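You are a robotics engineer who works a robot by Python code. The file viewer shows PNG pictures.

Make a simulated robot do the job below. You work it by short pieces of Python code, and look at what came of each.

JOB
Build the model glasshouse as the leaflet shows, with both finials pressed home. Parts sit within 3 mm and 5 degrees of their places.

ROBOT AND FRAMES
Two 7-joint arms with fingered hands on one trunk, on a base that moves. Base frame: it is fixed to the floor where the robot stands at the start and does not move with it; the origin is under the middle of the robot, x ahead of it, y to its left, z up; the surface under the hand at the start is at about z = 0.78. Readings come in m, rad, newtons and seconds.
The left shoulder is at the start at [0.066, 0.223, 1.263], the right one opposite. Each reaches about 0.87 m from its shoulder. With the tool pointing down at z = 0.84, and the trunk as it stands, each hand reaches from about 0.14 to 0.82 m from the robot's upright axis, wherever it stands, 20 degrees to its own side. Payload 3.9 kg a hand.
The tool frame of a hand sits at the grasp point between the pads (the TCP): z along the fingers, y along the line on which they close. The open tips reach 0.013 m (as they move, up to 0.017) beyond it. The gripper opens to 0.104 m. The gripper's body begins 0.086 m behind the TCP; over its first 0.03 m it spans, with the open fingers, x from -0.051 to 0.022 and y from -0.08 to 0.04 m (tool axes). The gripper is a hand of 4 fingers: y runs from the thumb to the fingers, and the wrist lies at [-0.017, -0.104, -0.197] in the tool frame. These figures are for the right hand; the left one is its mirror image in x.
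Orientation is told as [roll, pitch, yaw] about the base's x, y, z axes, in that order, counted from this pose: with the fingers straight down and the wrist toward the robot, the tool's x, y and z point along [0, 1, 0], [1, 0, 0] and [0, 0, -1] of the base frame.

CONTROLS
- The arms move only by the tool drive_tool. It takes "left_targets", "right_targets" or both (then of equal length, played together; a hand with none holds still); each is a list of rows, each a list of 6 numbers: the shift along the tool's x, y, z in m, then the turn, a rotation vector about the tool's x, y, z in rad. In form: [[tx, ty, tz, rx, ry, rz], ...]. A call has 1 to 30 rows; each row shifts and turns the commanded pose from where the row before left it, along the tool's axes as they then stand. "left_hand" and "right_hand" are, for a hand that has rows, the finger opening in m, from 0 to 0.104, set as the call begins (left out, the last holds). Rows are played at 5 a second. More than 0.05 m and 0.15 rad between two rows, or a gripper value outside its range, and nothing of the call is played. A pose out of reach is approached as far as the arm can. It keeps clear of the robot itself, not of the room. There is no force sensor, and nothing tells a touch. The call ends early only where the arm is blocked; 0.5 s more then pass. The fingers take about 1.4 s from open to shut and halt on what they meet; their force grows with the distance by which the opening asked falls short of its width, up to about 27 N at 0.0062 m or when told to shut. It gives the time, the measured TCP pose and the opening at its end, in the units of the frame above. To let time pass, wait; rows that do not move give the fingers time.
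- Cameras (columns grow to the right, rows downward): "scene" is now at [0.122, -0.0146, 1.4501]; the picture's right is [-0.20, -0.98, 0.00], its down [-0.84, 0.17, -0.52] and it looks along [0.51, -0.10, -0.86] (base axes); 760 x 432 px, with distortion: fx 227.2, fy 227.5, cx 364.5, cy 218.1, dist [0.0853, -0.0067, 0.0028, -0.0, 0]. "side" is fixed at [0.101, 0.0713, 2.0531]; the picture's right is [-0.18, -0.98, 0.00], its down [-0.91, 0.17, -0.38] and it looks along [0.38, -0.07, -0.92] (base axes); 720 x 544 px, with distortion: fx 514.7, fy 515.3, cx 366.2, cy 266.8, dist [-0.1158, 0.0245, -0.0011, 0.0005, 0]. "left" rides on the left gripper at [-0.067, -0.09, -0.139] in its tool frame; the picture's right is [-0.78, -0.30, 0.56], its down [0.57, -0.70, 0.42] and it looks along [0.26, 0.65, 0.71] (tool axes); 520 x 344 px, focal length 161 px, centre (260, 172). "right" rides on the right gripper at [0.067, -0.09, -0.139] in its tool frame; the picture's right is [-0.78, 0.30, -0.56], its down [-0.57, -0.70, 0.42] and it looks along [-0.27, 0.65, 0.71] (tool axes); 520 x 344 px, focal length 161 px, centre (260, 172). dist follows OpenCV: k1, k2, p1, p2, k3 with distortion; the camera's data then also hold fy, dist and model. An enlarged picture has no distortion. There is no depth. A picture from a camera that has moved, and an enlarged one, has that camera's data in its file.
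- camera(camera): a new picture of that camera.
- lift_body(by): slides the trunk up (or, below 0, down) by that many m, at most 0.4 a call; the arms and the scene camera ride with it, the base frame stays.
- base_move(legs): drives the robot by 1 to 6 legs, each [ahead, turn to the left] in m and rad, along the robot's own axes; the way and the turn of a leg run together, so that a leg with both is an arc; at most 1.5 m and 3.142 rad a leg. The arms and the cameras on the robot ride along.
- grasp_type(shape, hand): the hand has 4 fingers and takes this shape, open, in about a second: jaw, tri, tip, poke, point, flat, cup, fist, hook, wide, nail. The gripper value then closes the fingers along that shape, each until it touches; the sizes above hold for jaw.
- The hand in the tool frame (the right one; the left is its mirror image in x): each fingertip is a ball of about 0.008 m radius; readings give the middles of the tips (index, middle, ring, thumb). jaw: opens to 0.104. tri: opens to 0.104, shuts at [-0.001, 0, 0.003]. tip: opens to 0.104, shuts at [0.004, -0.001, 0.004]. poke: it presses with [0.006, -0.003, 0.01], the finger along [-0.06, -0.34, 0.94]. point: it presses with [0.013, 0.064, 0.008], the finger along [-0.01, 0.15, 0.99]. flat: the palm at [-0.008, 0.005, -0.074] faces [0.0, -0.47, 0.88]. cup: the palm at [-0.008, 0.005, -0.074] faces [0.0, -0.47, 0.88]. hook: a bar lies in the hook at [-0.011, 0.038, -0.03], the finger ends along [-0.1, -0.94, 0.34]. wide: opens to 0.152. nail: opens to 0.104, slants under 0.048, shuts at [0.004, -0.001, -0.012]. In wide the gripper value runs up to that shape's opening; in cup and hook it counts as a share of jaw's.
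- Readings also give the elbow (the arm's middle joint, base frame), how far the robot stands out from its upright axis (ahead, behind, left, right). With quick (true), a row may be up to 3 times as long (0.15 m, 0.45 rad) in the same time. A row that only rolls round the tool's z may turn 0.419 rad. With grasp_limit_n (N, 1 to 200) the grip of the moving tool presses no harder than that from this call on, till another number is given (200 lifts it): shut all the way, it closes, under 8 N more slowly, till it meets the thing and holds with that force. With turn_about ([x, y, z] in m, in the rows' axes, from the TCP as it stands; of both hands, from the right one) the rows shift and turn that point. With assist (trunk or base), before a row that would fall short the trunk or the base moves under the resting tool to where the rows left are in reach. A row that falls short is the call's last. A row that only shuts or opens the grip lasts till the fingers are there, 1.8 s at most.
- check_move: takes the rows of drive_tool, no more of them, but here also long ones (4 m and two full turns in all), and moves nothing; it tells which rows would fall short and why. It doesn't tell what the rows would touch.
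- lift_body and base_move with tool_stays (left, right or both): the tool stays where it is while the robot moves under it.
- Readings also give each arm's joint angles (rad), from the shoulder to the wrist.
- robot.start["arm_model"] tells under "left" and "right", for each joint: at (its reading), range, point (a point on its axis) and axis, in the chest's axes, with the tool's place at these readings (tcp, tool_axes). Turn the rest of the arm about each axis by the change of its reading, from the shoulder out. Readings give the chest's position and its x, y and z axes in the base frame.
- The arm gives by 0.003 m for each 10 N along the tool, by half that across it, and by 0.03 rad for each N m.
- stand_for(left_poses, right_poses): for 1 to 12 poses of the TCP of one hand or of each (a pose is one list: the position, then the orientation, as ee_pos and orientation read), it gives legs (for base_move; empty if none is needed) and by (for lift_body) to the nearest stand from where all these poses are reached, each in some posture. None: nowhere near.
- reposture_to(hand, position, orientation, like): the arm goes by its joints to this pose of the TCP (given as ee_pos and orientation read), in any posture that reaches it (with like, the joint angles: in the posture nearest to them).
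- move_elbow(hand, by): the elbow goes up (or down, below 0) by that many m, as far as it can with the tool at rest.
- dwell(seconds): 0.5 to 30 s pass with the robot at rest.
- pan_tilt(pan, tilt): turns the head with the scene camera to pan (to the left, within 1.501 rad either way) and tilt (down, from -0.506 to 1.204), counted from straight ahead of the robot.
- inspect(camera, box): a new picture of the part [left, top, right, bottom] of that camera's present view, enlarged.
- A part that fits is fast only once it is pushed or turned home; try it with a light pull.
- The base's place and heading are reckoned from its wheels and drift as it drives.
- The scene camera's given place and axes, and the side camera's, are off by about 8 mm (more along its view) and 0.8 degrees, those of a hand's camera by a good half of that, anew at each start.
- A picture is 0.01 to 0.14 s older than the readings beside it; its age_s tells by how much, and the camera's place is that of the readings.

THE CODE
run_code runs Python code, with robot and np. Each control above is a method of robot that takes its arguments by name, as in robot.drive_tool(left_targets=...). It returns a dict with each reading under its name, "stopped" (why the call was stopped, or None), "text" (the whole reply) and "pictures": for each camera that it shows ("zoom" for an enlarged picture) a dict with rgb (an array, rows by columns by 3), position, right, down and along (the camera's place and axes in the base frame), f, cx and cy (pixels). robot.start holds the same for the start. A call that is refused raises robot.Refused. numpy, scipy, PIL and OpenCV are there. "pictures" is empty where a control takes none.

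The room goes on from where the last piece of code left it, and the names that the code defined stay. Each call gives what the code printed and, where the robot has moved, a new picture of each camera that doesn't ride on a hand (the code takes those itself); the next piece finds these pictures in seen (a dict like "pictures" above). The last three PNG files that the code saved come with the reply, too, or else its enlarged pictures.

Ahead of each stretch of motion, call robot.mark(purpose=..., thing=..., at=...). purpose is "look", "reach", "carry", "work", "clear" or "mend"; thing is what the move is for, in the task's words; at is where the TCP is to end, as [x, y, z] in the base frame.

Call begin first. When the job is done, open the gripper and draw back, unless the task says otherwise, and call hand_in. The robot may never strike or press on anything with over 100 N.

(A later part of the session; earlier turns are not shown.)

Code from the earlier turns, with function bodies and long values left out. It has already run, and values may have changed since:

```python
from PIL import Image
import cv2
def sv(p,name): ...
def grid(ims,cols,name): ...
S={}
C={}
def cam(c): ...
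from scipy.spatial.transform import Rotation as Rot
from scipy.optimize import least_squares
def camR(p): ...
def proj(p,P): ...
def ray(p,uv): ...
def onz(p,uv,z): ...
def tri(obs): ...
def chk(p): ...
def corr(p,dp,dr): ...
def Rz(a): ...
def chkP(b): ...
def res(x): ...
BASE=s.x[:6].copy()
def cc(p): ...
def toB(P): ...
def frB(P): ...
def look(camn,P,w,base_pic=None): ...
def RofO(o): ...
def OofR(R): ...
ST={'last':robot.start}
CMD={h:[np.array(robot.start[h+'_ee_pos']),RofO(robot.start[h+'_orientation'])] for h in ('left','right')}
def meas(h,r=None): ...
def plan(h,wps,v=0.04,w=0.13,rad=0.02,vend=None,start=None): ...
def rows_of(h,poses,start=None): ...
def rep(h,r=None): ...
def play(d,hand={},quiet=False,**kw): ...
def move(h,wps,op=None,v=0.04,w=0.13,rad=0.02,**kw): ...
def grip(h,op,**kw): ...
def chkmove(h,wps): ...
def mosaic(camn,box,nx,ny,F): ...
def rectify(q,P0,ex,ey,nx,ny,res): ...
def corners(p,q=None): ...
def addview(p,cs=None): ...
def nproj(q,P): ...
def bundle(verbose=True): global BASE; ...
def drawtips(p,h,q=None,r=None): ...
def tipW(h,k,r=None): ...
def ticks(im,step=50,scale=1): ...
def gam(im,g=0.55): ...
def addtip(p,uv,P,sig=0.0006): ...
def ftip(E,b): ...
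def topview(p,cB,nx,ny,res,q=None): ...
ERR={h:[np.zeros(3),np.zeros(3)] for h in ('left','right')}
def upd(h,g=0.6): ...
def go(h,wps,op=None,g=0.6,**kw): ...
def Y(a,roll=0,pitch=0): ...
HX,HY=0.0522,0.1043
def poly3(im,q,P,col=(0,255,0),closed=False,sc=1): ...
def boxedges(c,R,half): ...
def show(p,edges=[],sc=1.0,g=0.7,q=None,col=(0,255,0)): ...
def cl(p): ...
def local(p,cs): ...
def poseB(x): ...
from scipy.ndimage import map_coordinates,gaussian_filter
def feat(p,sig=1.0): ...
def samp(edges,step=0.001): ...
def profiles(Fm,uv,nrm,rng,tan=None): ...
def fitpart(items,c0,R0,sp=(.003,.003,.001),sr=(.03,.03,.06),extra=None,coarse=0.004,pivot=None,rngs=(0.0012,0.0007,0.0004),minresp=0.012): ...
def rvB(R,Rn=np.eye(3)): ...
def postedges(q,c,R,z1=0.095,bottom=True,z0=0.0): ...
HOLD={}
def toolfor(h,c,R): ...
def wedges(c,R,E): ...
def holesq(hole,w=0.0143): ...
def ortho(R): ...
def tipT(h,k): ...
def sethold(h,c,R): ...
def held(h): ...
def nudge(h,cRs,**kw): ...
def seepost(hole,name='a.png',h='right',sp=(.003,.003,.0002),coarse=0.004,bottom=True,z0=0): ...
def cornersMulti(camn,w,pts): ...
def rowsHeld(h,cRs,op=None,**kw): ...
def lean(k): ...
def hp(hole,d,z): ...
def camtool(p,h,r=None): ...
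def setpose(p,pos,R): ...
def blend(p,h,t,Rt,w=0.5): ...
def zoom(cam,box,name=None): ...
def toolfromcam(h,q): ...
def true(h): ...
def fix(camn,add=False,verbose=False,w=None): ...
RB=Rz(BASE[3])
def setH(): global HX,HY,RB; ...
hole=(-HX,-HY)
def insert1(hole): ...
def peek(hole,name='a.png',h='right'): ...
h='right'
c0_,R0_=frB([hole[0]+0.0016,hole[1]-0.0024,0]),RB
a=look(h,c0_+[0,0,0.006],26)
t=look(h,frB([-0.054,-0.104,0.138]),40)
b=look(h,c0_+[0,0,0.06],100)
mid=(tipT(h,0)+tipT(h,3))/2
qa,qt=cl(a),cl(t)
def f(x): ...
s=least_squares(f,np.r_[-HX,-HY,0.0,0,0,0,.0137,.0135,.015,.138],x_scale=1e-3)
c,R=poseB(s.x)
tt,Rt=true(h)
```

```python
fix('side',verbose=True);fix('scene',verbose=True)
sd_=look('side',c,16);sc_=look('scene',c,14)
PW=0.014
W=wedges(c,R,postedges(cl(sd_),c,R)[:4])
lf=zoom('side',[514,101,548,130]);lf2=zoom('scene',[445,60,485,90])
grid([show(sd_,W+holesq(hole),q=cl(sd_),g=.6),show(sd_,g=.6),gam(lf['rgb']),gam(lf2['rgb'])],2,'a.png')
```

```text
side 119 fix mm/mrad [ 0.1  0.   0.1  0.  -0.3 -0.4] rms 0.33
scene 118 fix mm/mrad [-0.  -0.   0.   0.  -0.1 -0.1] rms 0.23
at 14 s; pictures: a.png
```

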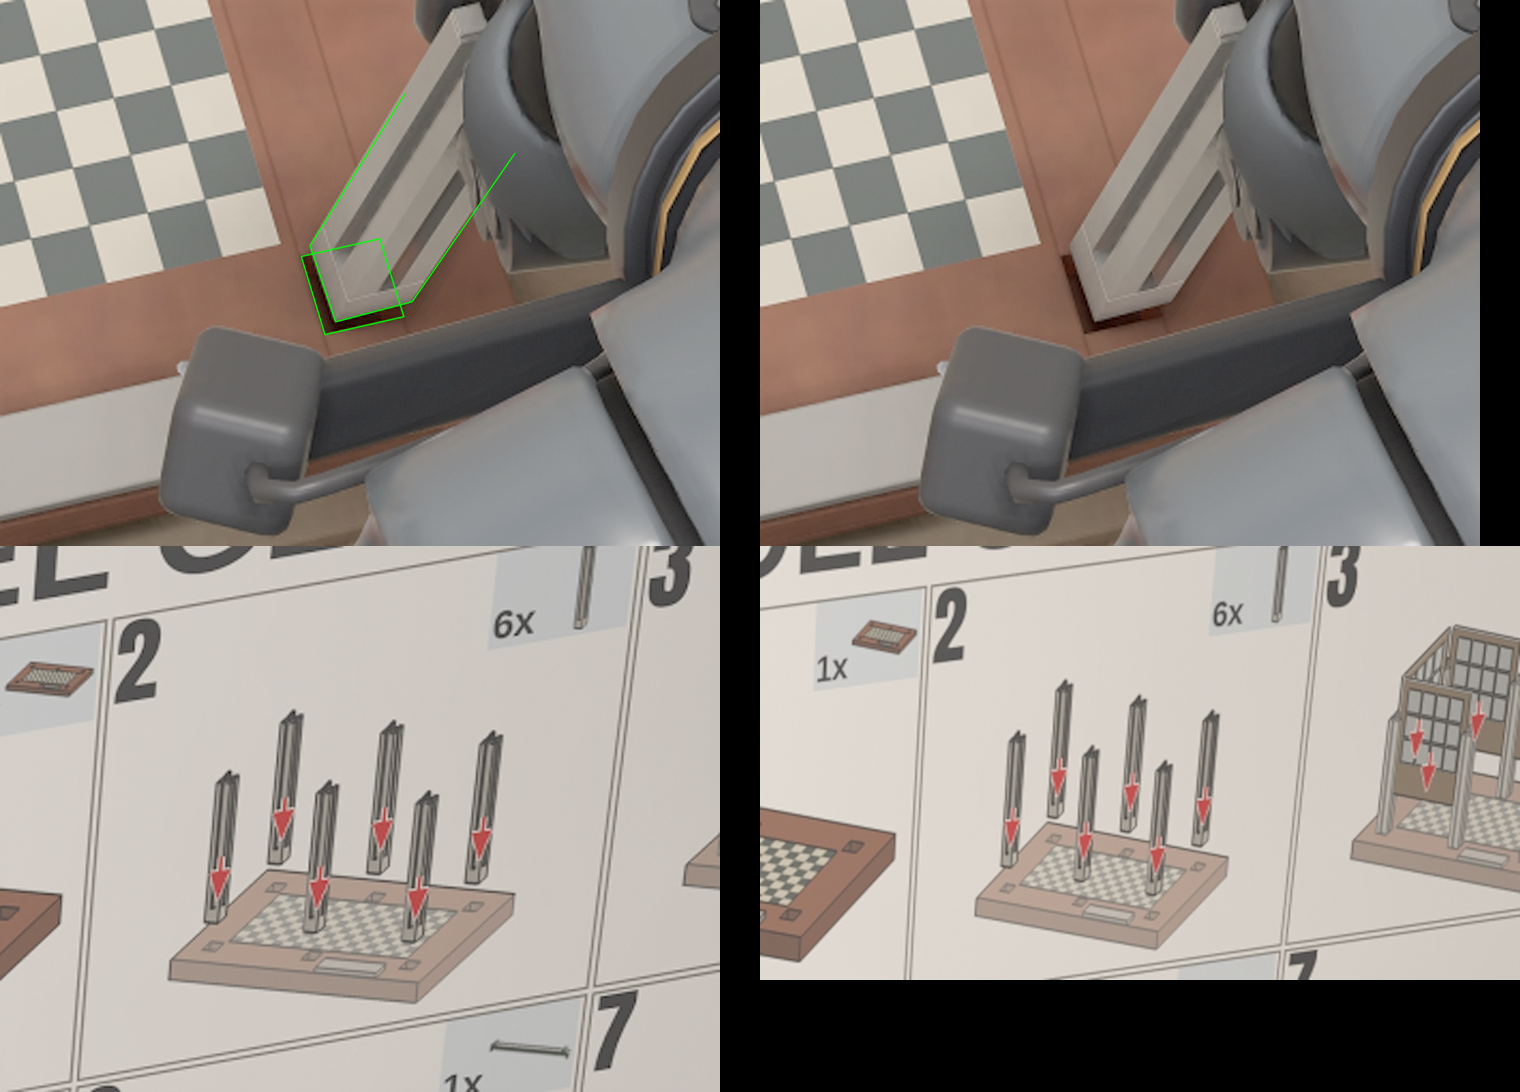

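```python
def samp(edges,step=0.001):
    P=[];D=[];N=[]
    for e in edges:
        a=np.array(e[0],float);b=np.array(e[1],float);L=np.linalg.norm(b-a);n=max(2,int(L/step))
        for t in (np.arange(n)+0.5)/n: P.append(a+(b-a)*t);D.append((b-a)/L);N.append(e[2] if len(e)>2 else (0,0,0))
    return np.array(P),np.array(D),np.array(N,float)
def profiles(Fm,uv,nrm,rng,sgn=None):
    s_=np.arange(-rng-1,rng+1.01,0.5);X=uv[:,None,:]+s_[None,:,None]*nrm[:,None,:]-0.5
    V=0
    for o in(-1.5,0,1.5):
        Xo=X+o*np.c_[nrm[:,1],-nrm[:,0]][:,None,:]
        V=V+np.stack([map_coordinates(Fm[...,k],[Xo[...,1],Xo[...,0]],order=1,mode='nearest') for k in range(Fm.shape[2])],-1)/3
    d=V[:,3:-1]-V[:,1:-3]
    if Fm.shape[2]==1: G=np.where(sgn[:,None]==0,np.abs(d[...,0]),np.maximum(d[...,0]*sgn[:,None],0))
    else: G=np.linalg.norm(d,axis=2)
    return s_[2:-2],G
def fblue(p): return gaussian_filter(p['rgb'][...,2].astype(np.float32)/110,1.0)[...,None]
def fdark(p): return -gaussian_filter(p['rgb'].astype(np.float32).mean(2)/110,1.0)[...,None]
def fitpart(items,c0,R0,sp=(.003,.003,.001),sr=(.03,.03,.06),extra=None,coarse=0.004,pivot=None,rngs=(0.001,0.0006,0.0004),minresp=0.012,ff=feat):
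    pivot=np.zeros(3) if pivot is None else np.array(pivot)
    def pose(x):
        R=Rot.from_rotvec(x[3:]).as_matrix()@R0;return c0+R0@pivot+x[:3]-R@pivot,R
    it=[(cl(i[0]),(i[2] if len(i)>2 else ff)(i[0]),*samp(i[1])) for i in items];x=np.zeros(6)
    def geo(q,P,D,N,x):
        c,R=pose(x);W=c+P@R.T;uv=proj(q,W);t=proj(q,W+1e-4*D@R.T)-uv;t/=np.linalg.norm(t,axis=1)[:,None];n=np.c_[-t[:,1],t[:,0]]
        H,Wd=q['rgb'].shape[:2];ok=(uv[:,0]>4)&(uv[:,1]>4)&(uv[:,0]<Wd-4)&(uv[:,1]<H-4)
        sg=np.sign(((proj(q,W+1e-4*N@R.T)-uv)*n).sum(1))*(np.abs(N).sum(1)>0)
        return uv,n,ok,q['f']/((W-q['position'])@q['along']),sg
    if coarse:
        pre=[]
        for q,Fm,P,D,N in it:
            uv,n,ok,sc,sg=geo(q,P,D,N,x);s_,G=profiles(Fm,uv,n,int(coarse*2.2*sc.max())+2,sg)
            Jm=np.stack([((geo(q,P,D,N,np.eye(6)[k]*1e-4)[0]-uv)*n).sum(1)/1e-4 for k in range(6)],1)
            pre.append((s_,np.sqrt(gaussian_filter(G[ok],(0,1.5))),Jm[ok]))
        rs=np.random.RandomState(0);sg=np.r_[np.minimum(sp,coarse*.6),sr]
        def score(X):
            t=0
            for s_,G,Jm in pre:
                idx=np.clip(np.round((X@Jm.T-s_[0])*2).astype(int),0,len(s_)-1);t=t+G[np.arange(len(G))[None,:],idx].sum(1)
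            return t-0.3*((X/np.r_[sp,sr])**2).sum(1)
        X=rs.randn(30000,6)*sg*[1,1,1,.6,.6,.6]
        for k in range(8):
            sc_=score(X);top=X[np.argsort(-sc_)[:60]];X=np.vstack([top,np.repeat(top,60,0)+rs.randn(3600,6)*sg*0.35*0.68**k])
        x=X[np.argmax(score(X))]
    for rg in rngs:
        M=[]
        for q,Fm,P,D,N in it:
            uv,n,ok,sc,sg=geo(q,P,D,N,x);s_,G=profiles(Fm,uv,n,max(2,int(rg*sc.mean())),sg)
            k=(G*np.exp(-0.5*(s_/(s_.max()+1))**2)).argmax(1);ok&=(k>0)&(k<len(s_)-1)&(G.max(1)>minresp);k=k.clip(1,len(s_)-2);i=np.arange(len(k))
            a_,b_,c_=G[i,k-1],G[i,k],G[i,k+1];d=s_[k]+0.5*np.clip(0.5*(a_-c_)/(a_-2*b_+c_-1e-9),-1,1)
            M.append((q,P[ok],(uv+n*d[:,None])[ok],n[ok],sc[ok]))
        def f(x):
            c,R=pose(x);r=[((proj(q,c+P@R.T)-m)*n).sum(1)/sc/0.00015 for q,P,m,n,sc in M if len(P)]
            r=np.concatenate(r);r=np.sign(r)*np.sqrt(np.log1p(r*r))*0.4
            return np.r_[r,x/np.r_[sp,sr],extra(c,R) if extra else []]
        s=least_squares(f,x,x_scale=1e-3);x=s.x
    c,R=pose(x);sd=np.sqrt(np.diag(np.linalg.inv(s.jac.T@s.jac)))
    inl=[(int((np.abs(((proj(q,c+P@R.T)-m)*n).sum(1)/sc)<0.0002).sum()) if len(P) else 0,len(i_[2])) for (q,P,m,n,sc),i_ in zip(M,it)]
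    return c,R,sd,inl
def wedges(c,R,E): return [[c+R@np.array(e[0]),c+R@np.array(e[1])] for e in E]
PW,PF=0.0137,0.0140
def postedges(q,c,R,z1=0.095,bottom=True,z0=0.016):
    v=R.T@(q['position']-c);sx,sy=np.sign(v[0]),np.sign(v[1]);h=PW/2;g=PF/2
    E=[[(-sx*h,sy*h,z0),(-sx*h,sy*h,z1),(sx,-sy,0)],[(sx*h,-sy*h,z0),(sx*h,-sy*h,z1),(-sx,sy,0)]]
    if bottom: E+=3*[[(-sx*g,sy*g,0),(sx*g,sy*g,0),(0,-sy,0)],[(sx*g,sy*g,0),(sx*g,-sy*g,0),(-sx,0,0)]]+2*[[(-sx*g,sy*g,0),(-sx*g,sy*g,.012),(sx,-sy,0)],[(sx*g,-sy*g,0),(sx*g,-sy*g,.012),(-sx,sy,0)]]
    return E
def seepost(hole,name='a.png',h='right',sp=(.003,.003,.0002),coarse=0.004):
    fix(h);c,R=held(h)
    a=look(h,c+[0,0,0.010],34);b=look(h,c+[0,0,0.06],100)
    E=postedges(cl(a),c,R);mid=(tipT(h,0)+tipT(h,3))/2
    c,R,sd,inl=fitpart([(a,E),(b,E[:2])],c,R,sp=sp,sr=(.02,.02,.05),coarse=coarse,extra=lambda c,R:(R.T@(mid-c))[:2]/0.0005,ff=fblue)
    sethold(h,c,R)
    print('foot-hole mm',np.round((toB(c)-[hole[0],hole[1],0])*1e3,2),'rot deg',np.round(np.degrees(rvB(R)),2),inl,'tips off',np.round(R.T@(mid-c)*1e3,1),'hold',np.round(HOLD[h][0]*1e3,1),'true-cmd',np.round((true(h)[0]-CMD[h][0])*1e3,1))
    W=wedges(c,R,E[:4]+E[-2:]);grid([show(a,W+holesq(hole),1.3,q=cl(a)),show(b,W,1.3,q=cl(b))],2,name)
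    return c,R
sethold('right',c,R);HOLD['right']=(np.r_[HOLD['right'][0][:2],0.1235],HOLD['right'][1])
robot.mark(purpose='mend',thing='post 1',at=(CMD['right'][0]+[0,0,0.015]).tolist())
r=move('right',[(CMD['right'][0]+[0,0,0.015],None)],v=0.008)
c,R=seepost(hole);print(r['right_fingertips'])
```

```text
right t 14.7 pos [ 0.3905 -0.2185  0.9417] ori [ 0.02  -0.004 -0.246] err mm [ 0.7  1.2 -1.4] w 0.0126 stop None
foot-hole mm [-0.33 -1.82  8.01] rot deg [-0.75  0.11  1.08] [(177, 290), (68, 158)] tips off [  0.   -1.1 120.5] hold [  1.4  -2.6 123.4] true-cmd [ 0.6  1.3 -0.7]
[[0.0083, 0.0097, 0.0028], [-0.0108, -0.002, -0.0568], [-0.0297, -0.0035, -0.0651], [0.0002, -0.0132, 0.003]]
at 15 s; pictures: scene, side, a.png
```

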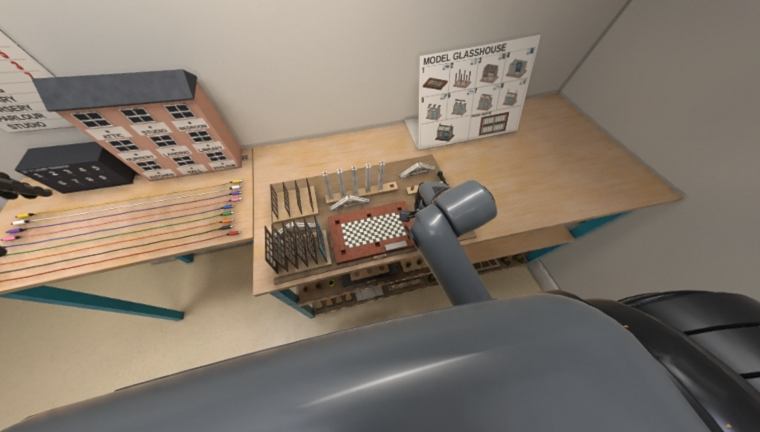

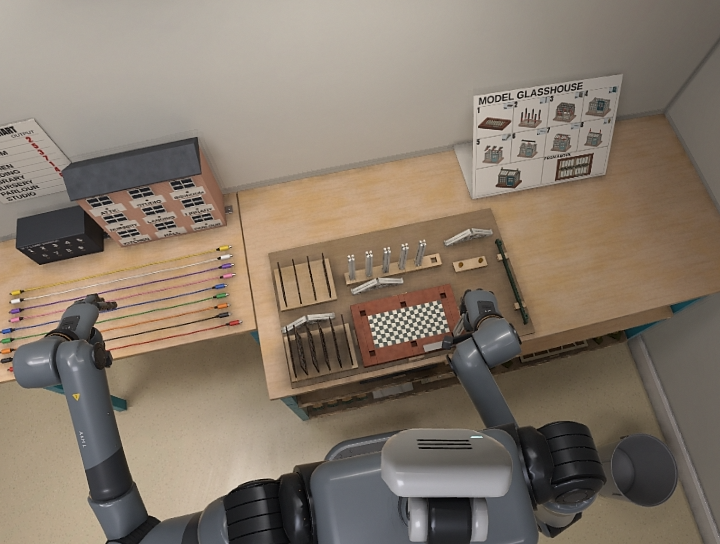

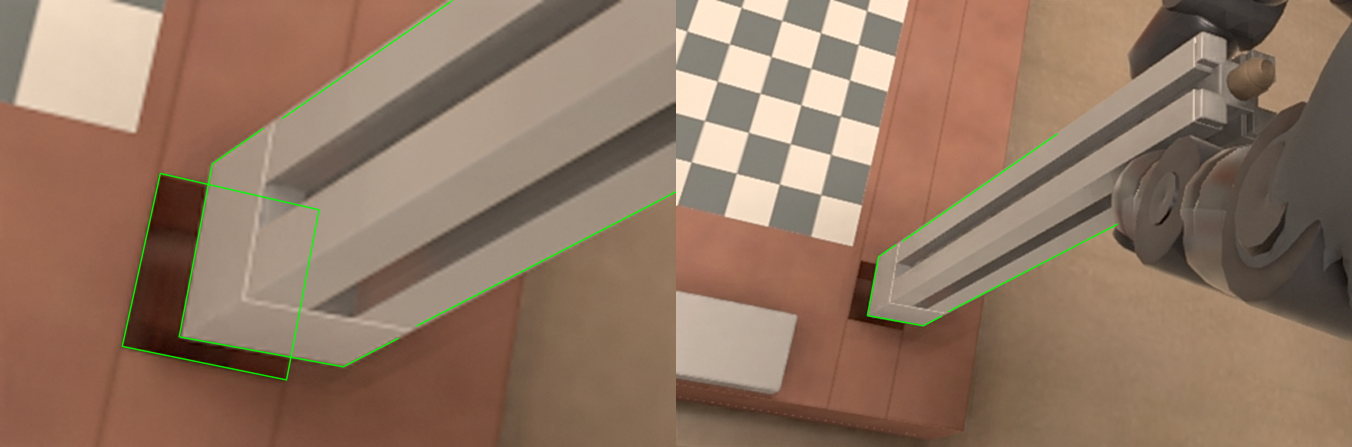

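```python
def reproj(p,ref):
    k=ref['f']/p['f'];M=np.array([[k,0,(0.5-p['cx'])*k+ref['cx']-0.5],[0,k,(0.5-p['cy'])*k+ref['cy']-0.5]])
    return cv2.warpAffine(p['rgb'],M,ref['rgb'].shape[1::-1],flags=cv2.INTER_CUBIC)
t2=look('right',c+R@[0,0,0.138],40);a2=look('right',c+[0,0,0.006],26)
def shift(ref,p,box):
    A=cv2.cvtColor(ref['rgb'],cv2.COLOR_RGB2GRAY).astype(np.float32);B=cv2.cvtColor(reproj(p,ref),cv2.COLOR_RGB2GRAY).astype(np.float32)
    l,t_,r_,b_=box;M=cv2.matchTemplate(B[t_-20:b_+20,l-20:r_+20],A[t_:b_,l:r_],cv2.TM_CCOEFF_NORMED);k=np.unravel_index(M.argmax(),M.shape);return k[1]-20,k[0]-20,M.max()
print('top',shift(t,t2,(200,50,300,220)),t['f']/0.165/1e3,'px/mm; foot',shift(a,a2,(205,90,330,230)),a['f']/0.29/1e3)
grid([gam(t['rgb']),gam(reproj(t2,t)),gam(a['rgb']),gam(reproj(a2,a))],2,'a.png')
```

```text
top (np.int64(-8), np.int64(1), np.float32(0.9802571)) 12.637575757575757 px/mm; foot (np.int64(-11), np.int64(17), np.float32(0.96827114)) 8.86241379310345
at 15 s; pictures: a.png
```

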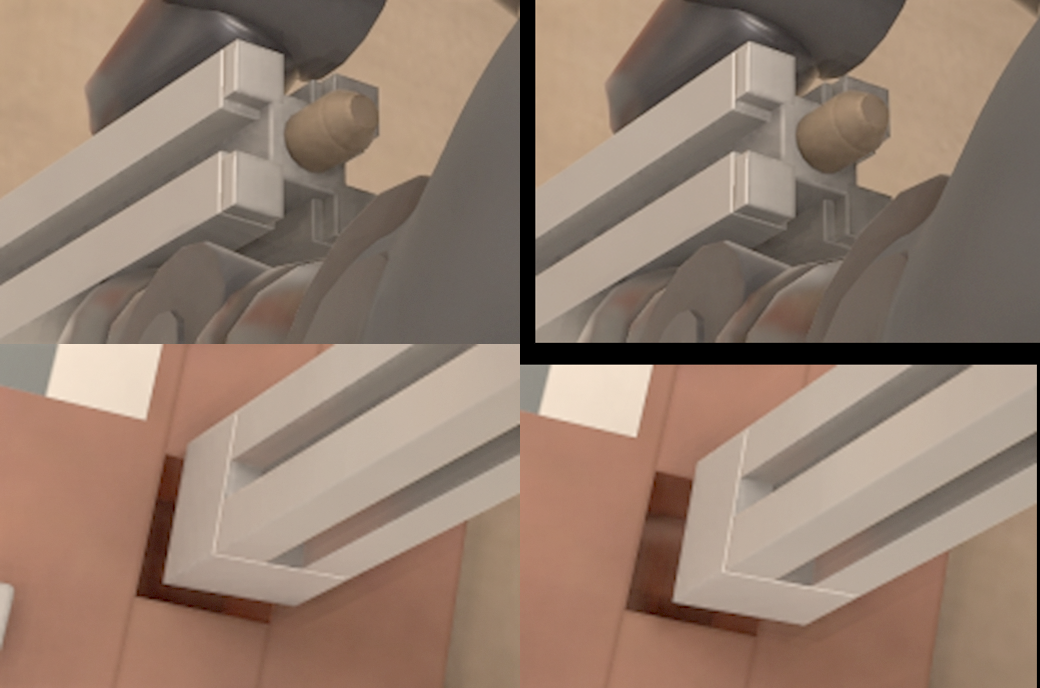

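```python
robot.mark(purpose='carry',thing='post 1',at=toolfor('right',hp(hole,0,-14.5),lean(0))[0].tolist())
r=nudge('right',[(hp(hole,0.3,2.6),RB)],v=0.004)
c,R=seepost(hole,coarse=0.002)
```

```text
right t 15.3 pos [ 0.3899 -0.2196  0.9371] ori [ 0.03  -0.005 -0.263] err mm [-0.2  0.1 -0.5] w 0.0126 stop None
foot-hole mm [ 0.16 -0.73  2.38] rot deg [-0.27  0.01  0.05] [(175, 290), (69, 158)] tips off [  0.   -1.1 120.4] hold [  1.4  -2.6 123.3] true-cmd [ 0.5  1.4 -1. ]
at 15 s; pictures: scene, side, a.png
```

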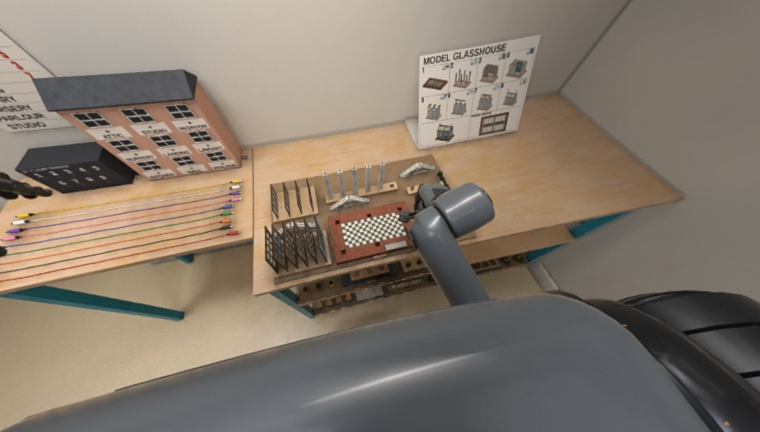

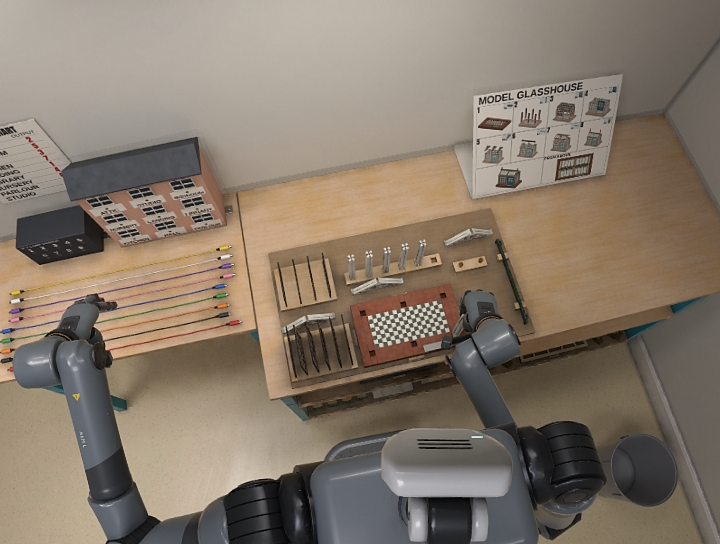

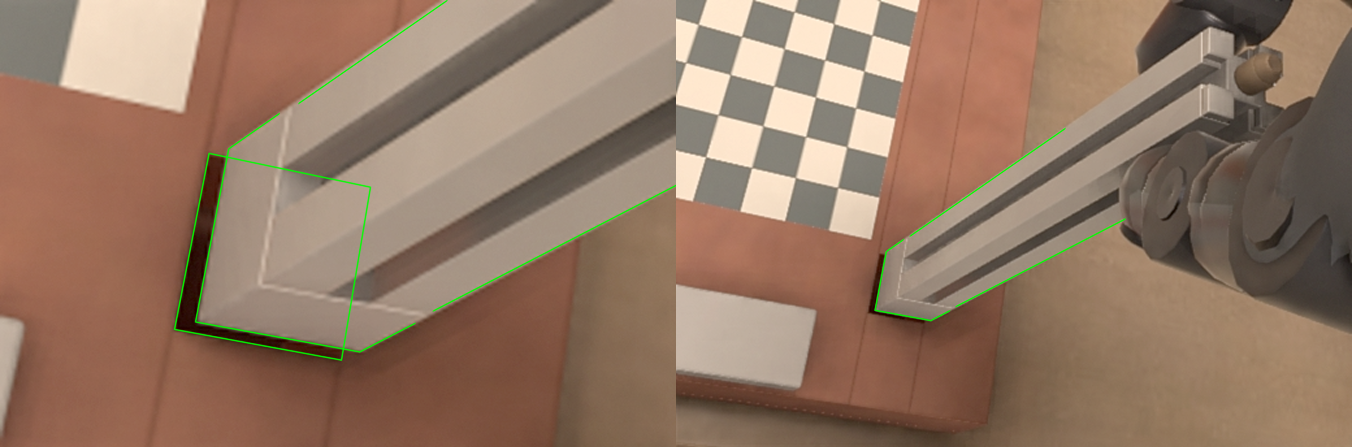

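```python
c,R=held('right')
r=rowsHeld('right',[(hp(hole,0.15,1.4),R),(hp(hole,0.15,0.2),R),(hp(hole,0.15,-1.4),R),(hp(hole,0.15,-3),R)])
peek(hole)
```

```text
right t 16.3 pos [ 0.39   -0.219   0.9314] ori [ 0.028 -0.003 -0.263] err mm [-0.1  0.2 -0.8] w 0.0126 stop None
foot-hole by the hand [ 0.16 -0.55 -2.39] rot [-0.26  0.05  0.04] true-cmd [ 0.6  1.  -0.4]
at 16 s; pictures: scene, side, a.png
```

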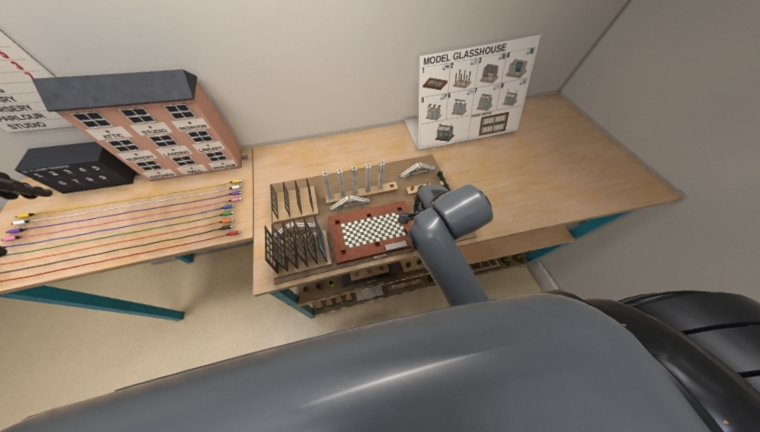

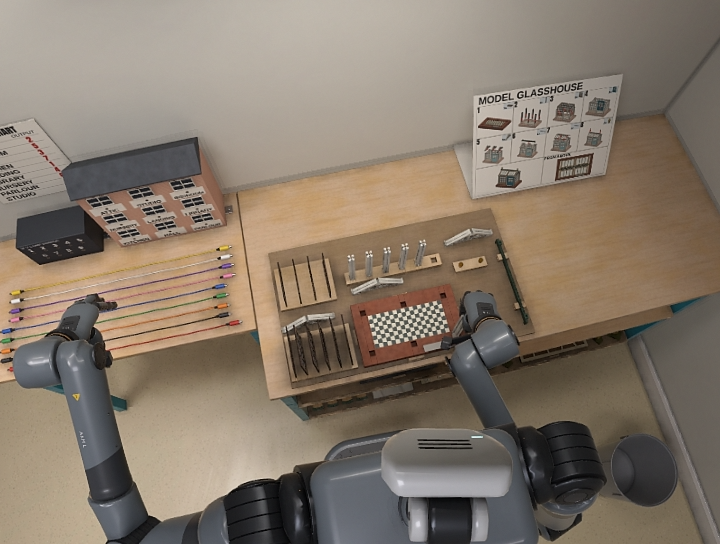

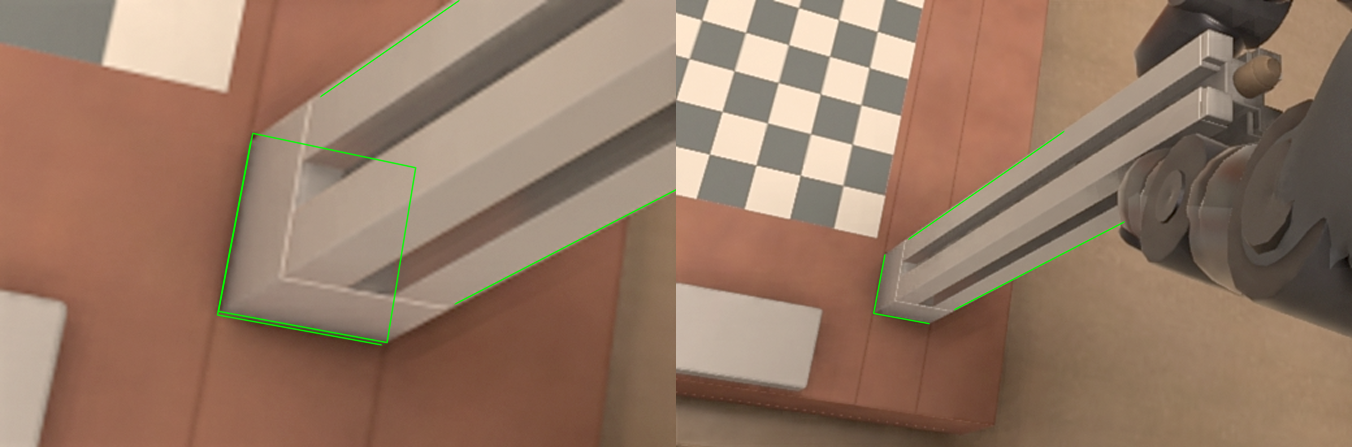

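```python
c,R=held('right')
r=nudge('right',[(hp(hole,0.2,-15.8),None)],v=0.005)
peek(hole)
```

```text
right t 17.4 pos [ 0.392  -0.2187  0.9189] ori [ 0.03  -0.005 -0.263] err mm [1.9 0.1 0.1] w 0.0126 stop None
foot-hole by the hand [  0.85  -0.83 -15.72] rot [-0.27 -0.02  0.04] true-cmd [ 1.1  0.4 -0.3]
at 17 s; pictures: scene, side, a.png
```

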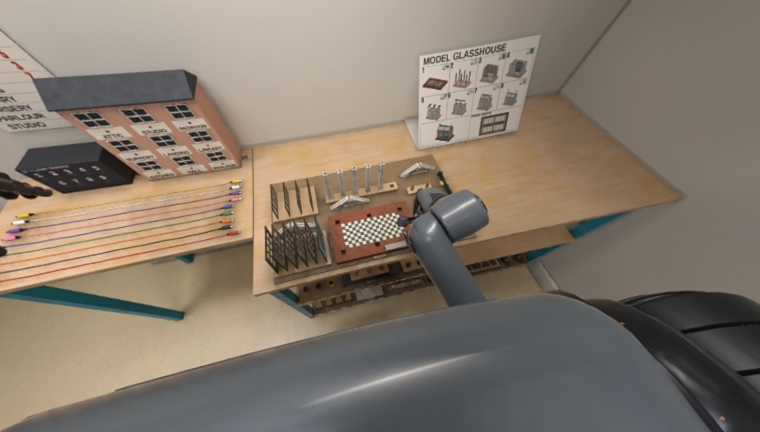

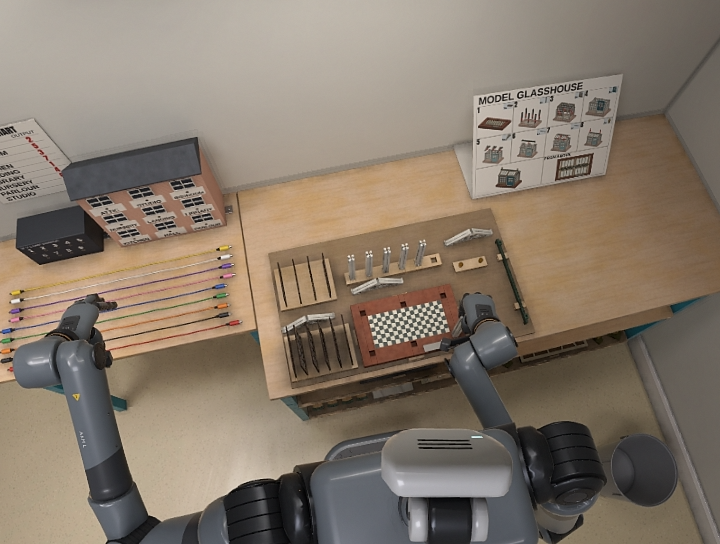

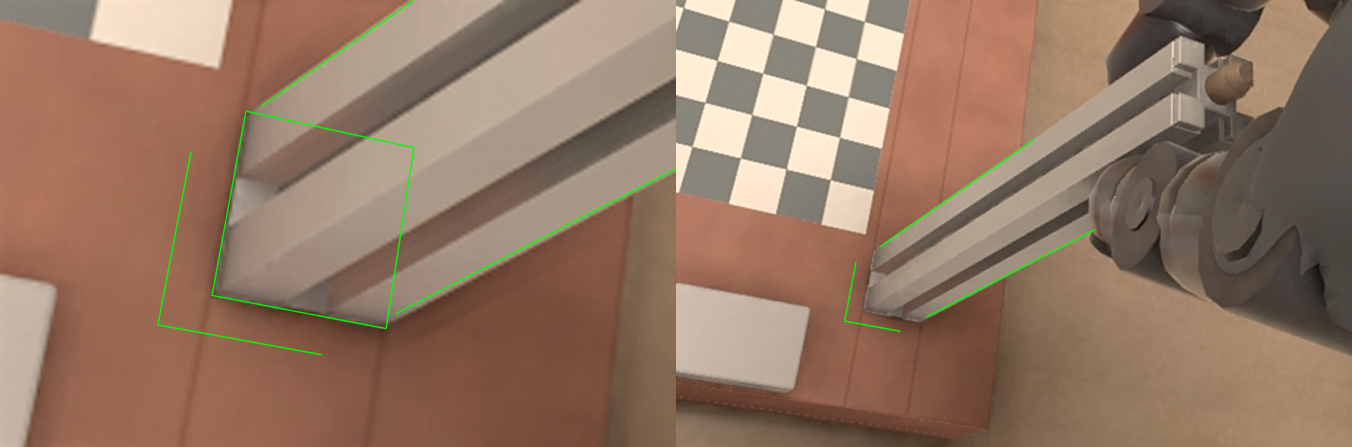

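```python
ps=cc(S['posts']);pc=cc(C['posts']);RK=[]
for a_,b_ in [((66,225),(89,164)),((175,202),(194,144)),((282,179),(299,125)),((390,157),(402,105)),((496,135),(504,86)),((602,114),(605,67))]:
    X,e=tri([(ps,a_),(pc,b_)]);RK.append(toB(X))
RK=np.array(RK);print(RK*1e3)
def upd(h,g=0.6):
    p,R=true(h);ERR[h][0]+=g*(p-CMD[h][0]-ERR[h][0]);ERR[h][1]+=g*(Rot.from_matrix(R@CMD[h][1].T).as_rotvec()-ERR[h][1])
def adj(h,wps): return [(np.asarray(p)-ERR[h][0],None if R is None else Rot.from_rotvec(-ERR[h][1]).as_matrix()@R) for p,R in wps]
def go(h,wps,op=None,g=0.4,wait=0,**kw):
    pk={k:kw.pop(k) for k in ('v','w','rad') if k in kw}
    r=play({h:[tuple(CMD[h])]*wait+plan(h,adj(h,wps),**pk)},{h:op},**kw)
    if not r['stopped'] and g: upd(h,g)
    return r
upd('right',0.8);print(ERR['right'])
RP=Y(np.radians(-17.5));OFFP=np.array([0.0038,-0.001,0.0035])
def reach_post(k,n,release=True):
    g=frB([0.1553,RK[k][1],0.102])-RP@OFFP;p=true('right')[0]
    robot.mark(purpose='clear',thing='post %d'%(n-1),at=(p+[0,0,0.045]).tolist())
    play({'right':[tuple(CMD['right'])]},{'right':0.030},quiet=True)
    robot.mark(purpose='reach',thing='post %d'%n,at=g.tolist())
    r=go('right',[(p+[0,0,0.058],None),(g+[0,0,0.055],RP),(g,RP)],v=0.04,rad=0.02)
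    fix('right');print('tips',[np.round(toB(tipT('right',j))*1e3,1) for j in (0,3)],'true-cmd',(true('right')[0]-CMD['right'][0])*1e3)
    a=look('right',frB([0.155,RK[k][1],0.09]),100)
    c0=frB([0.155,RK[k][1],-0.0174]);E=postedges(cl(a),c0,RB,bottom=False,z0=0.02,z1=0.13)
    Image.fromarray(show(a,wedges(c0,RB,E),1.3,q=cl(a))).save('a.png')
reach_post(4,2)
```

```text
[[ 155.7349  109.7994  122.4939]
 [ 155.6411   65.9619  122.9602]
 [ 156.6728   21.8407  121.4714]
 [ 155.9397  -22.1331  122.7769]
 [ 155.9484  -66.1237  122.7769]
 [ 154.9919 -109.9109  123.9651]]
[array([ 0.0008,  0.0005, -0.0002]), array([ 0.0004, -0.0019,  0.001 ])]
right t 21.5 pos [ 0.595  -0.1686  0.916 ] ori [ 0.004  0.005 -0.264] err mm [ 0.1  0.9 -0.7] w 0.0324 stop None
tips [array([178.4, -67.1, 100.4]), array([132.4, -61.9, 101.9])] true-cmd [ 0.481  1.1   -0.578]
at 21 s; pictures: scene, side, a.png
```

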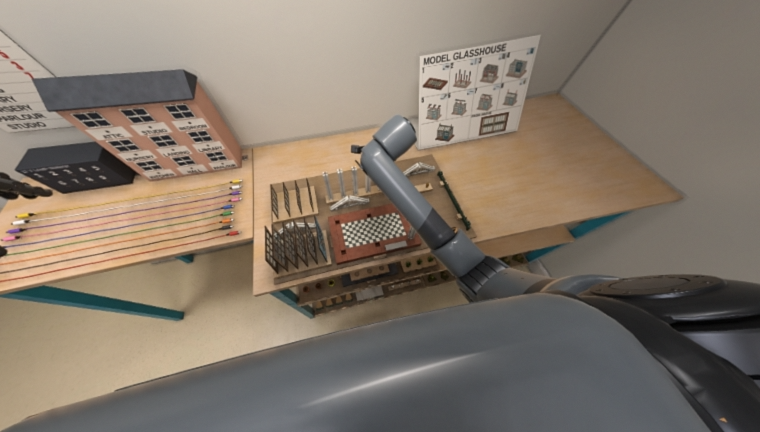

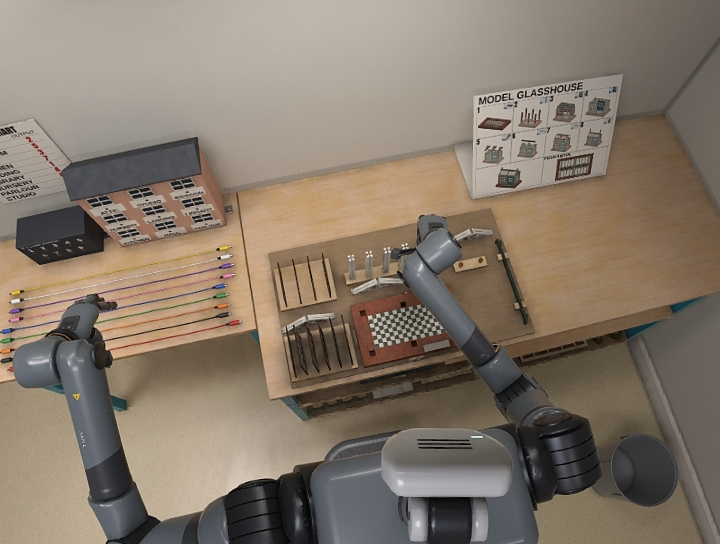

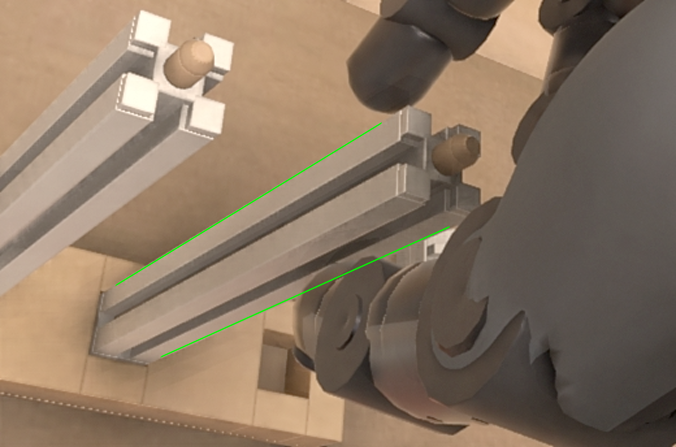

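```python
def carry_post(k,n,hole,via=[]):
    r=grip('right',0.0,grasp_limit_n=12,quiet=True);fix('right')
    print('width',r['right_grip_width'],r['right_fingertips'][0],r['right_fingertips'][3])
    sethold('right',frB([0.1553,RK[k][1],-0.0174]),RB);print('hold',HOLD['right'][0]*1e3)
    p=true('right')[0];t_,Rt=toolfor('right',hp(hole,0,10),RB)
    robot.mark(purpose='carry',thing='post %d'%n,at=toolfor('right',hp(hole,0,-15),RB)[0].tolist())
    r=go('right',[(p+[0,0,0.06],None)]+[(toolfor('right',frB(v),RB)[0],Rt) for v in via]+[(t_+[0,0,0.025],Rt),(t_,Rt)],v=0.04,rad=0.018,g=0)
    return seepost(hole,coarse=0.005,sp=(.004,.004,.0002))
hole=(-HX,0)
c,R=carry_post(4,2,hole)
```

```text
right 32 fix mm/mrad [ 0.5  0.4  0.1 -0.1 -2.9  0.8] rms 0.82
width 0.0147 [0.0084, 0.0115, 0.0031] [-0.0012, -0.0122, 0.0018]
hold [  2.7392   0.2871 122.6558]
right t 25.6 pos [ 0.384  -0.1113  0.9438] ori [ 0.005  0.006 -0.263] err mm [-0.5  0.6 -0.2] w 0.0141 stop None
foot-hole mm [ 4.29  0.1  10.32] rot deg [-0.24 -1.1   2.53] [(37, 290), (17, 158)] tips off [ -0.6  -0.3 120.1] hold [  4.2   4.  122.6] true-cmd [ 0.7  0.5 -0.1]
at 26 s; pictures: scene, side, a.png
```

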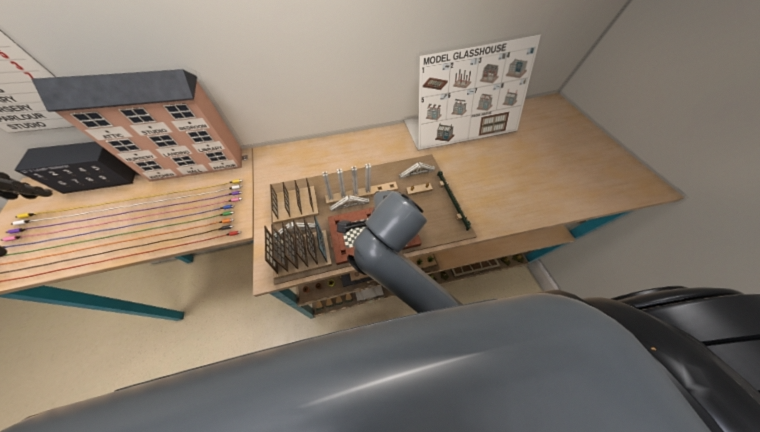

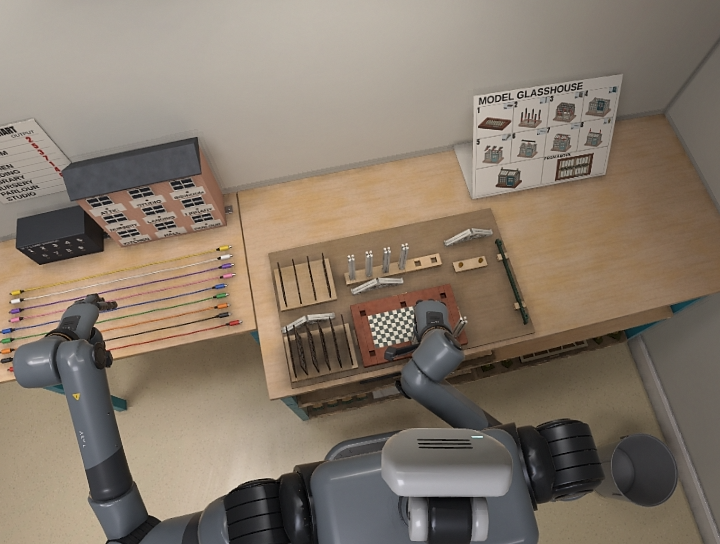

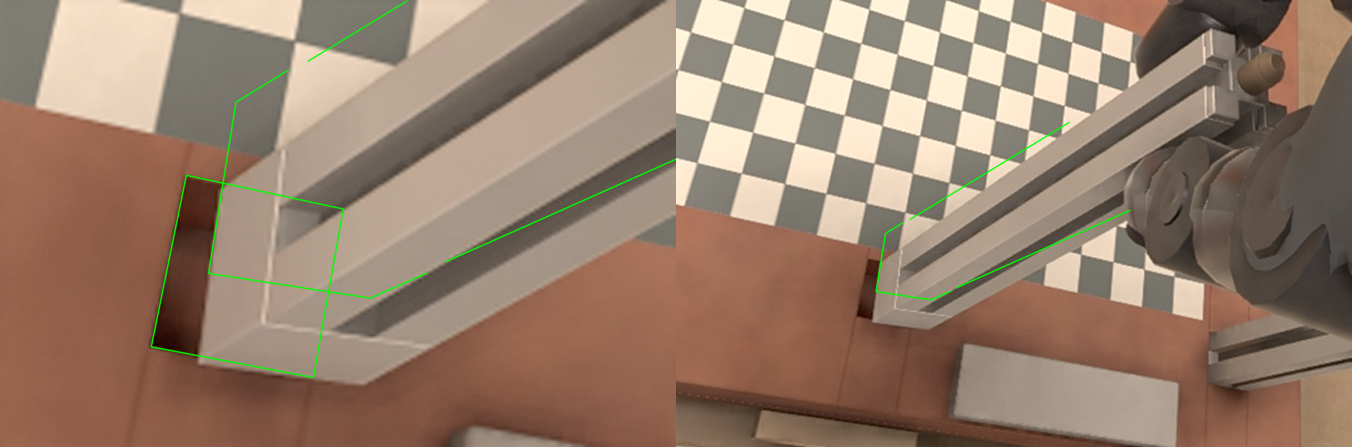

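```python
def fgrey(p):
    im=p['rgb'].astype(np.float32);v=np.clip((im[...,2]+3)/(im[...,0]+25),0.3,0.68)*2.0
    return gaussian_filter(v,1.0)[...,None]
def fblue(p): return gaussian_filter(p['rgb'][...,2].astype(np.float32).clip(0,150)/110,1.0)[...,None]
GW=0.0019
def postedges2(q,c,R):
    v=R.T@(q['position']-c);sx,sy=np.sign(v[0]),np.sign(v[1]);h=PW/2;g=PF/2
    foot=3*[[(-sx*g,sy*g,0),(sx*g,sy*g,0),(0,-sy,0)],[(sx*g,sy*g,0),(sx*g,-sy*g,0),(-sx,0,0)]]+2*[[(-sx*g,sy*g,0),(-sx*g,sy*g,.008),(sx,-sy,0)],[(sx*g,-sy*g,0),(sx*g,-sy*g,.012),(-sx,sy,0)]]
    gr=[[(-sx*GW,sy*h,.018),(-sx*GW,sy*h,.13),(-sx,0,0)],[(sx*GW,sy*h,.018),(sx*GW,sy*h,.13),(sx,0,0)],[(sx*h,-sy*GW,.018),(sx*h,-sy*GW,.09),(0,-sy,0)],[(sx*h,sy*GW,.018),(sx*h,sy*GW,.09),(0,sy,0)]]
    return foot,gr
def seepost(hole,name='a.png',h='right',sp=(.003,.003,.0002),coarse=0.004):
    fix(h);c,R=held(h)
    a=look(h,c+[0,0,0.010],36);b=look(h,c+[0,0,0.06],100)
    E,G=postedges2(cl(a),c,R);mid=(tipT(h,0)+tipT(h,3))/2
    ex=lambda c,R:(R.T@(mid-c))[:2]/0.0005
    c,R,sd,inl=fitpart([(a,E,fgrey),(a,G,fblue),(b,G,fblue)],c,R,sp=sp,sr=(.02,.02,.05),coarse=coarse,extra=ex)
    sethold(h,c,R)
    print('foot-hole mm',np.round((toB(c)-[hole[0],hole[1],0])*1e3,2),'rot deg',np.round(np.degrees(rvB(R)),2),inl,'tips off',np.round(R.T@(mid-c)*1e3,1),'hold',np.round(HOLD[h][0]*1e3,1),'true-cmd',np.round((true(h)[0]-CMD[h][0])*1e3,1))
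    W=wedges(c,R,E[:2]+E[-2:]+G);grid([show(a,W+holesq(hole),1.3,q=cl(a)),show(b,W,1.3,q=cl(b))],2,name)
    return c,R
HOLD['right']=(np.array([0.002,-0.002,0.1226]),RP.T@RB)
c,R=seepost(hole)
```

```text
foot-hole mm [-2.87 -0.23 10.42] rot deg [-0.45  2.13  2.59] [(124, 124), (215, 368), (350, 368)] tips off [ -0.2  -0.6 120.1] hold [  1.8  -2.7 122.6] true-cmd [ 0.8  0.5 -0.1]
at 26 s; pictures: a.png
```

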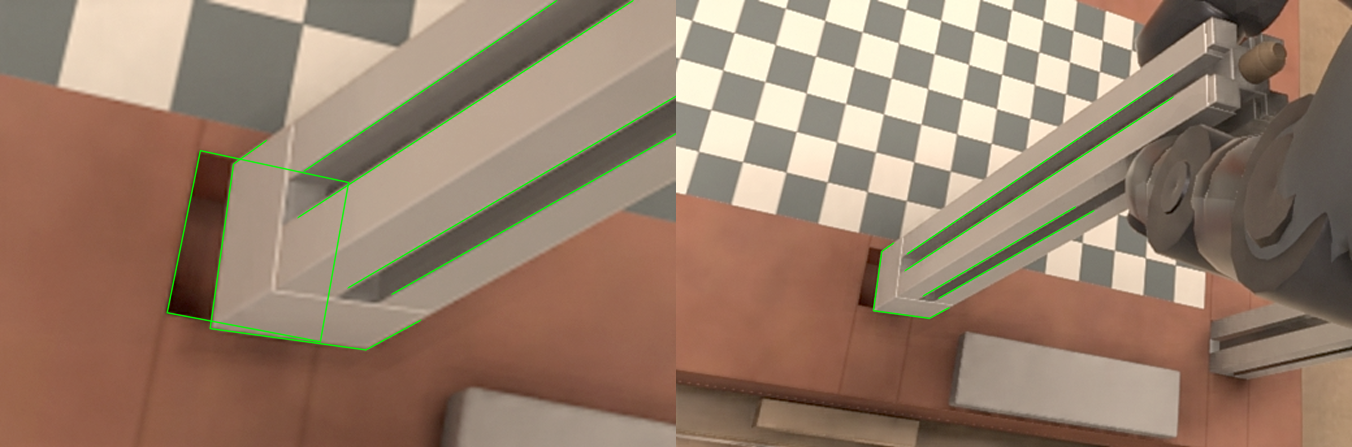

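```python
def place_post(hole):
    r=nudge('right',[(hp(hole,0.25,3.3),RB)],v=0.004,quiet=True)
    c,R=seepost(hole,coarse=0.002)
    e=(toB(c)-[*hole,0])*1e3
    if np.abs(e[:2]-[.25,-.25]).max()>1.3 or e[2]<1.2 or abs(rvB(R)[2])>0.015: print('not lined up');return False
    z0=(true('right')[0]-CMD['right'][0])[2]
    r=rowsHeld('right',[(hp(hole,0.2,1.4),R),(hp(hole,0.2,0.0),R),(hp(hole,0.2,-1.8),R),(hp(hole,0.2,-4),R)],quiet=True)
    fix('right');lag=(true('right')[0]-CMD['right'][0])[2]-z0;print('lag',round(lag*1e3,1))
    if lag>0.0017: peek(hole);return False
    r=nudge('right',[(hp(hole,0.1,-16.2),None)],v=0.006,quiet=True)
    peek(hole);return True
place_post(hole)
```

```text
foot-hole mm [ 1.29 -0.57  3.38] rot deg [-0.1  -0.1   0.12] [(112, 124), (209, 368), (367, 368)] tips off [ -0.2  -0.6 120. ] hold [  1.6  -2.7 122.5] true-cmd [ 1.6  0.4 -0.1]
lag -0.2
foot-hole by the hand [  0.27  -0.09 -14.99] rot [-0.1  -0.14  0.16] true-cmd [1.8 0.8 0.9]
at 28 s; pictures: scene, side, a.png
```

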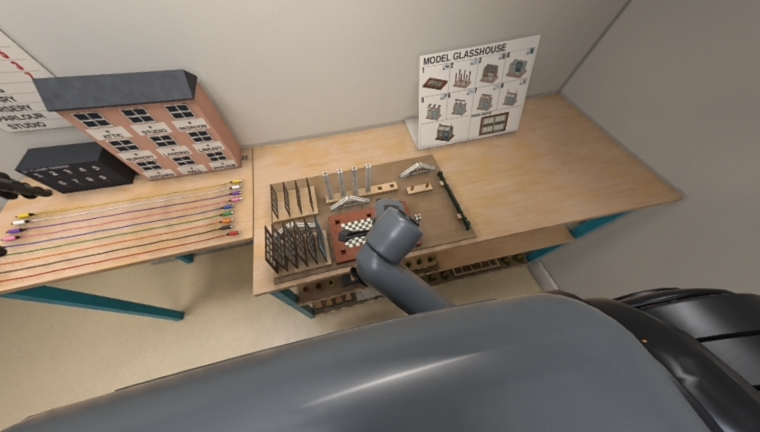

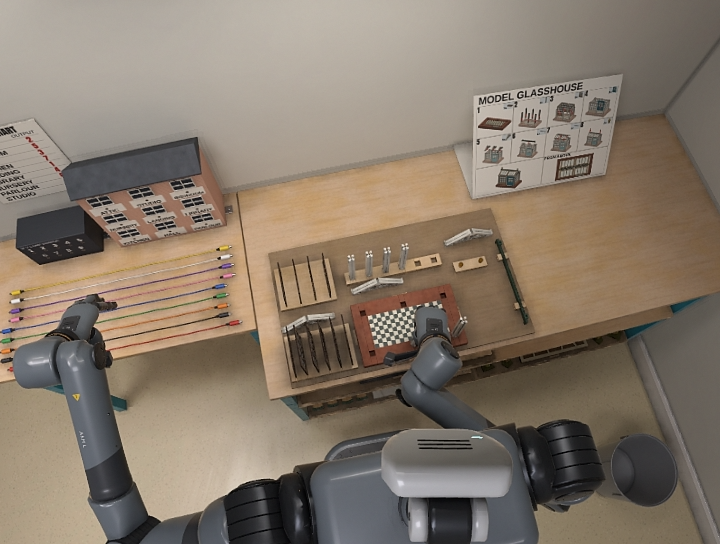

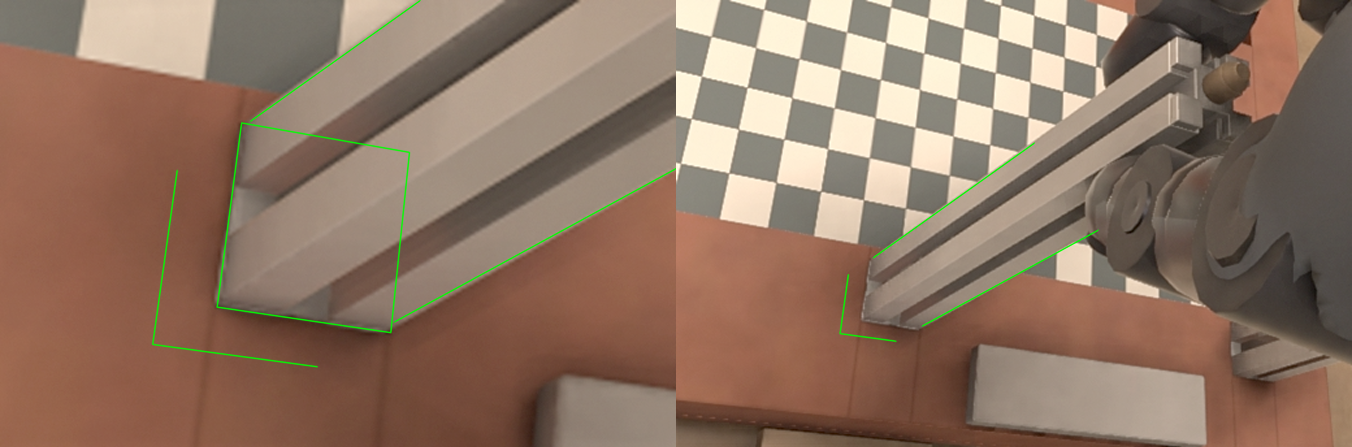

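```python
upd('right',0.5);ERR['right'][0][2]=-0.0004
RP=Y(np.radians(-19.5))
def reach_post(k,n):
    g=frB([0.1553,RK[k][1],0.102])-RP@OFFP;p=true('right')[0]
    robot.mark(purpose='clear',thing='post %d'%(n-1),at=(p+[0,0,0.045]).tolist())
    play({'right':[tuple(CMD['right'])]},{'right':0.030},quiet=True)
    robot.mark(purpose='reach',thing='post %d'%n,at=g.tolist())
    r=go('right',[(p+[0,0,0.058],None),(g+[0,0,0.055],RP),(g,RP)],v=0.04,rad=0.02,quiet=True)
    fix('right');m=toB((tipT('right',0)+tipT('right',3))/2)*1e3;print('tips mid',m,'post y',RK[k][1]*1e3)
    return abs(m[0]-155.3)<2.5 and abs(m[1]-1.3-RK[k][1]*1e3)<2 and not r['stopped']
def carry_post(k,n,hole,via=[]):
    r=grip('right',0.0,grasp_limit_n=12,quiet=True);fix('right')
    print('width',r['right_grip_width'])
    if r['right_grip_width']<0.008: print('no post');return None,None
    sethold('right',frB([0.1553,RK[k][1],-0.0174]),RB);HOLD['right']=(np.array([0.0025,-0.002,HOLD['right'][0][2]]),HOLD['right'][1])
    p=true('right')[0];t_,Rt=toolfor('right',hp(hole,0,10),RB)
    robot.mark(purpose='carry',thing='post %d'%n,at=toolfor('right',hp(hole,0,-15),RB)[0].tolist())
    r=go('right',[(p+[0,0,0.06],None)]+[(toolfor('right',frB(v),RB)[0],Rt) for v in via]+[(t_+[0,0,0.025],Rt),(t_,Rt)],v=0.04,rad=0.018,g=0,quiet=True)
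    return seepost(hole,coarse=0.005,sp=(.004,.004,.0002))
hole=(-HX,HY)
if reach_post(3,3): c,R=carry_post(3,3,hole)
```

```text
tips mid [156.169  -21.2468 101.4055] post y -22.133098490406457
width 0.0031
no post
at 34 s; pictures: scene, side, 470_zoom.png, 472_zoom.png, 474_zoom.png
```

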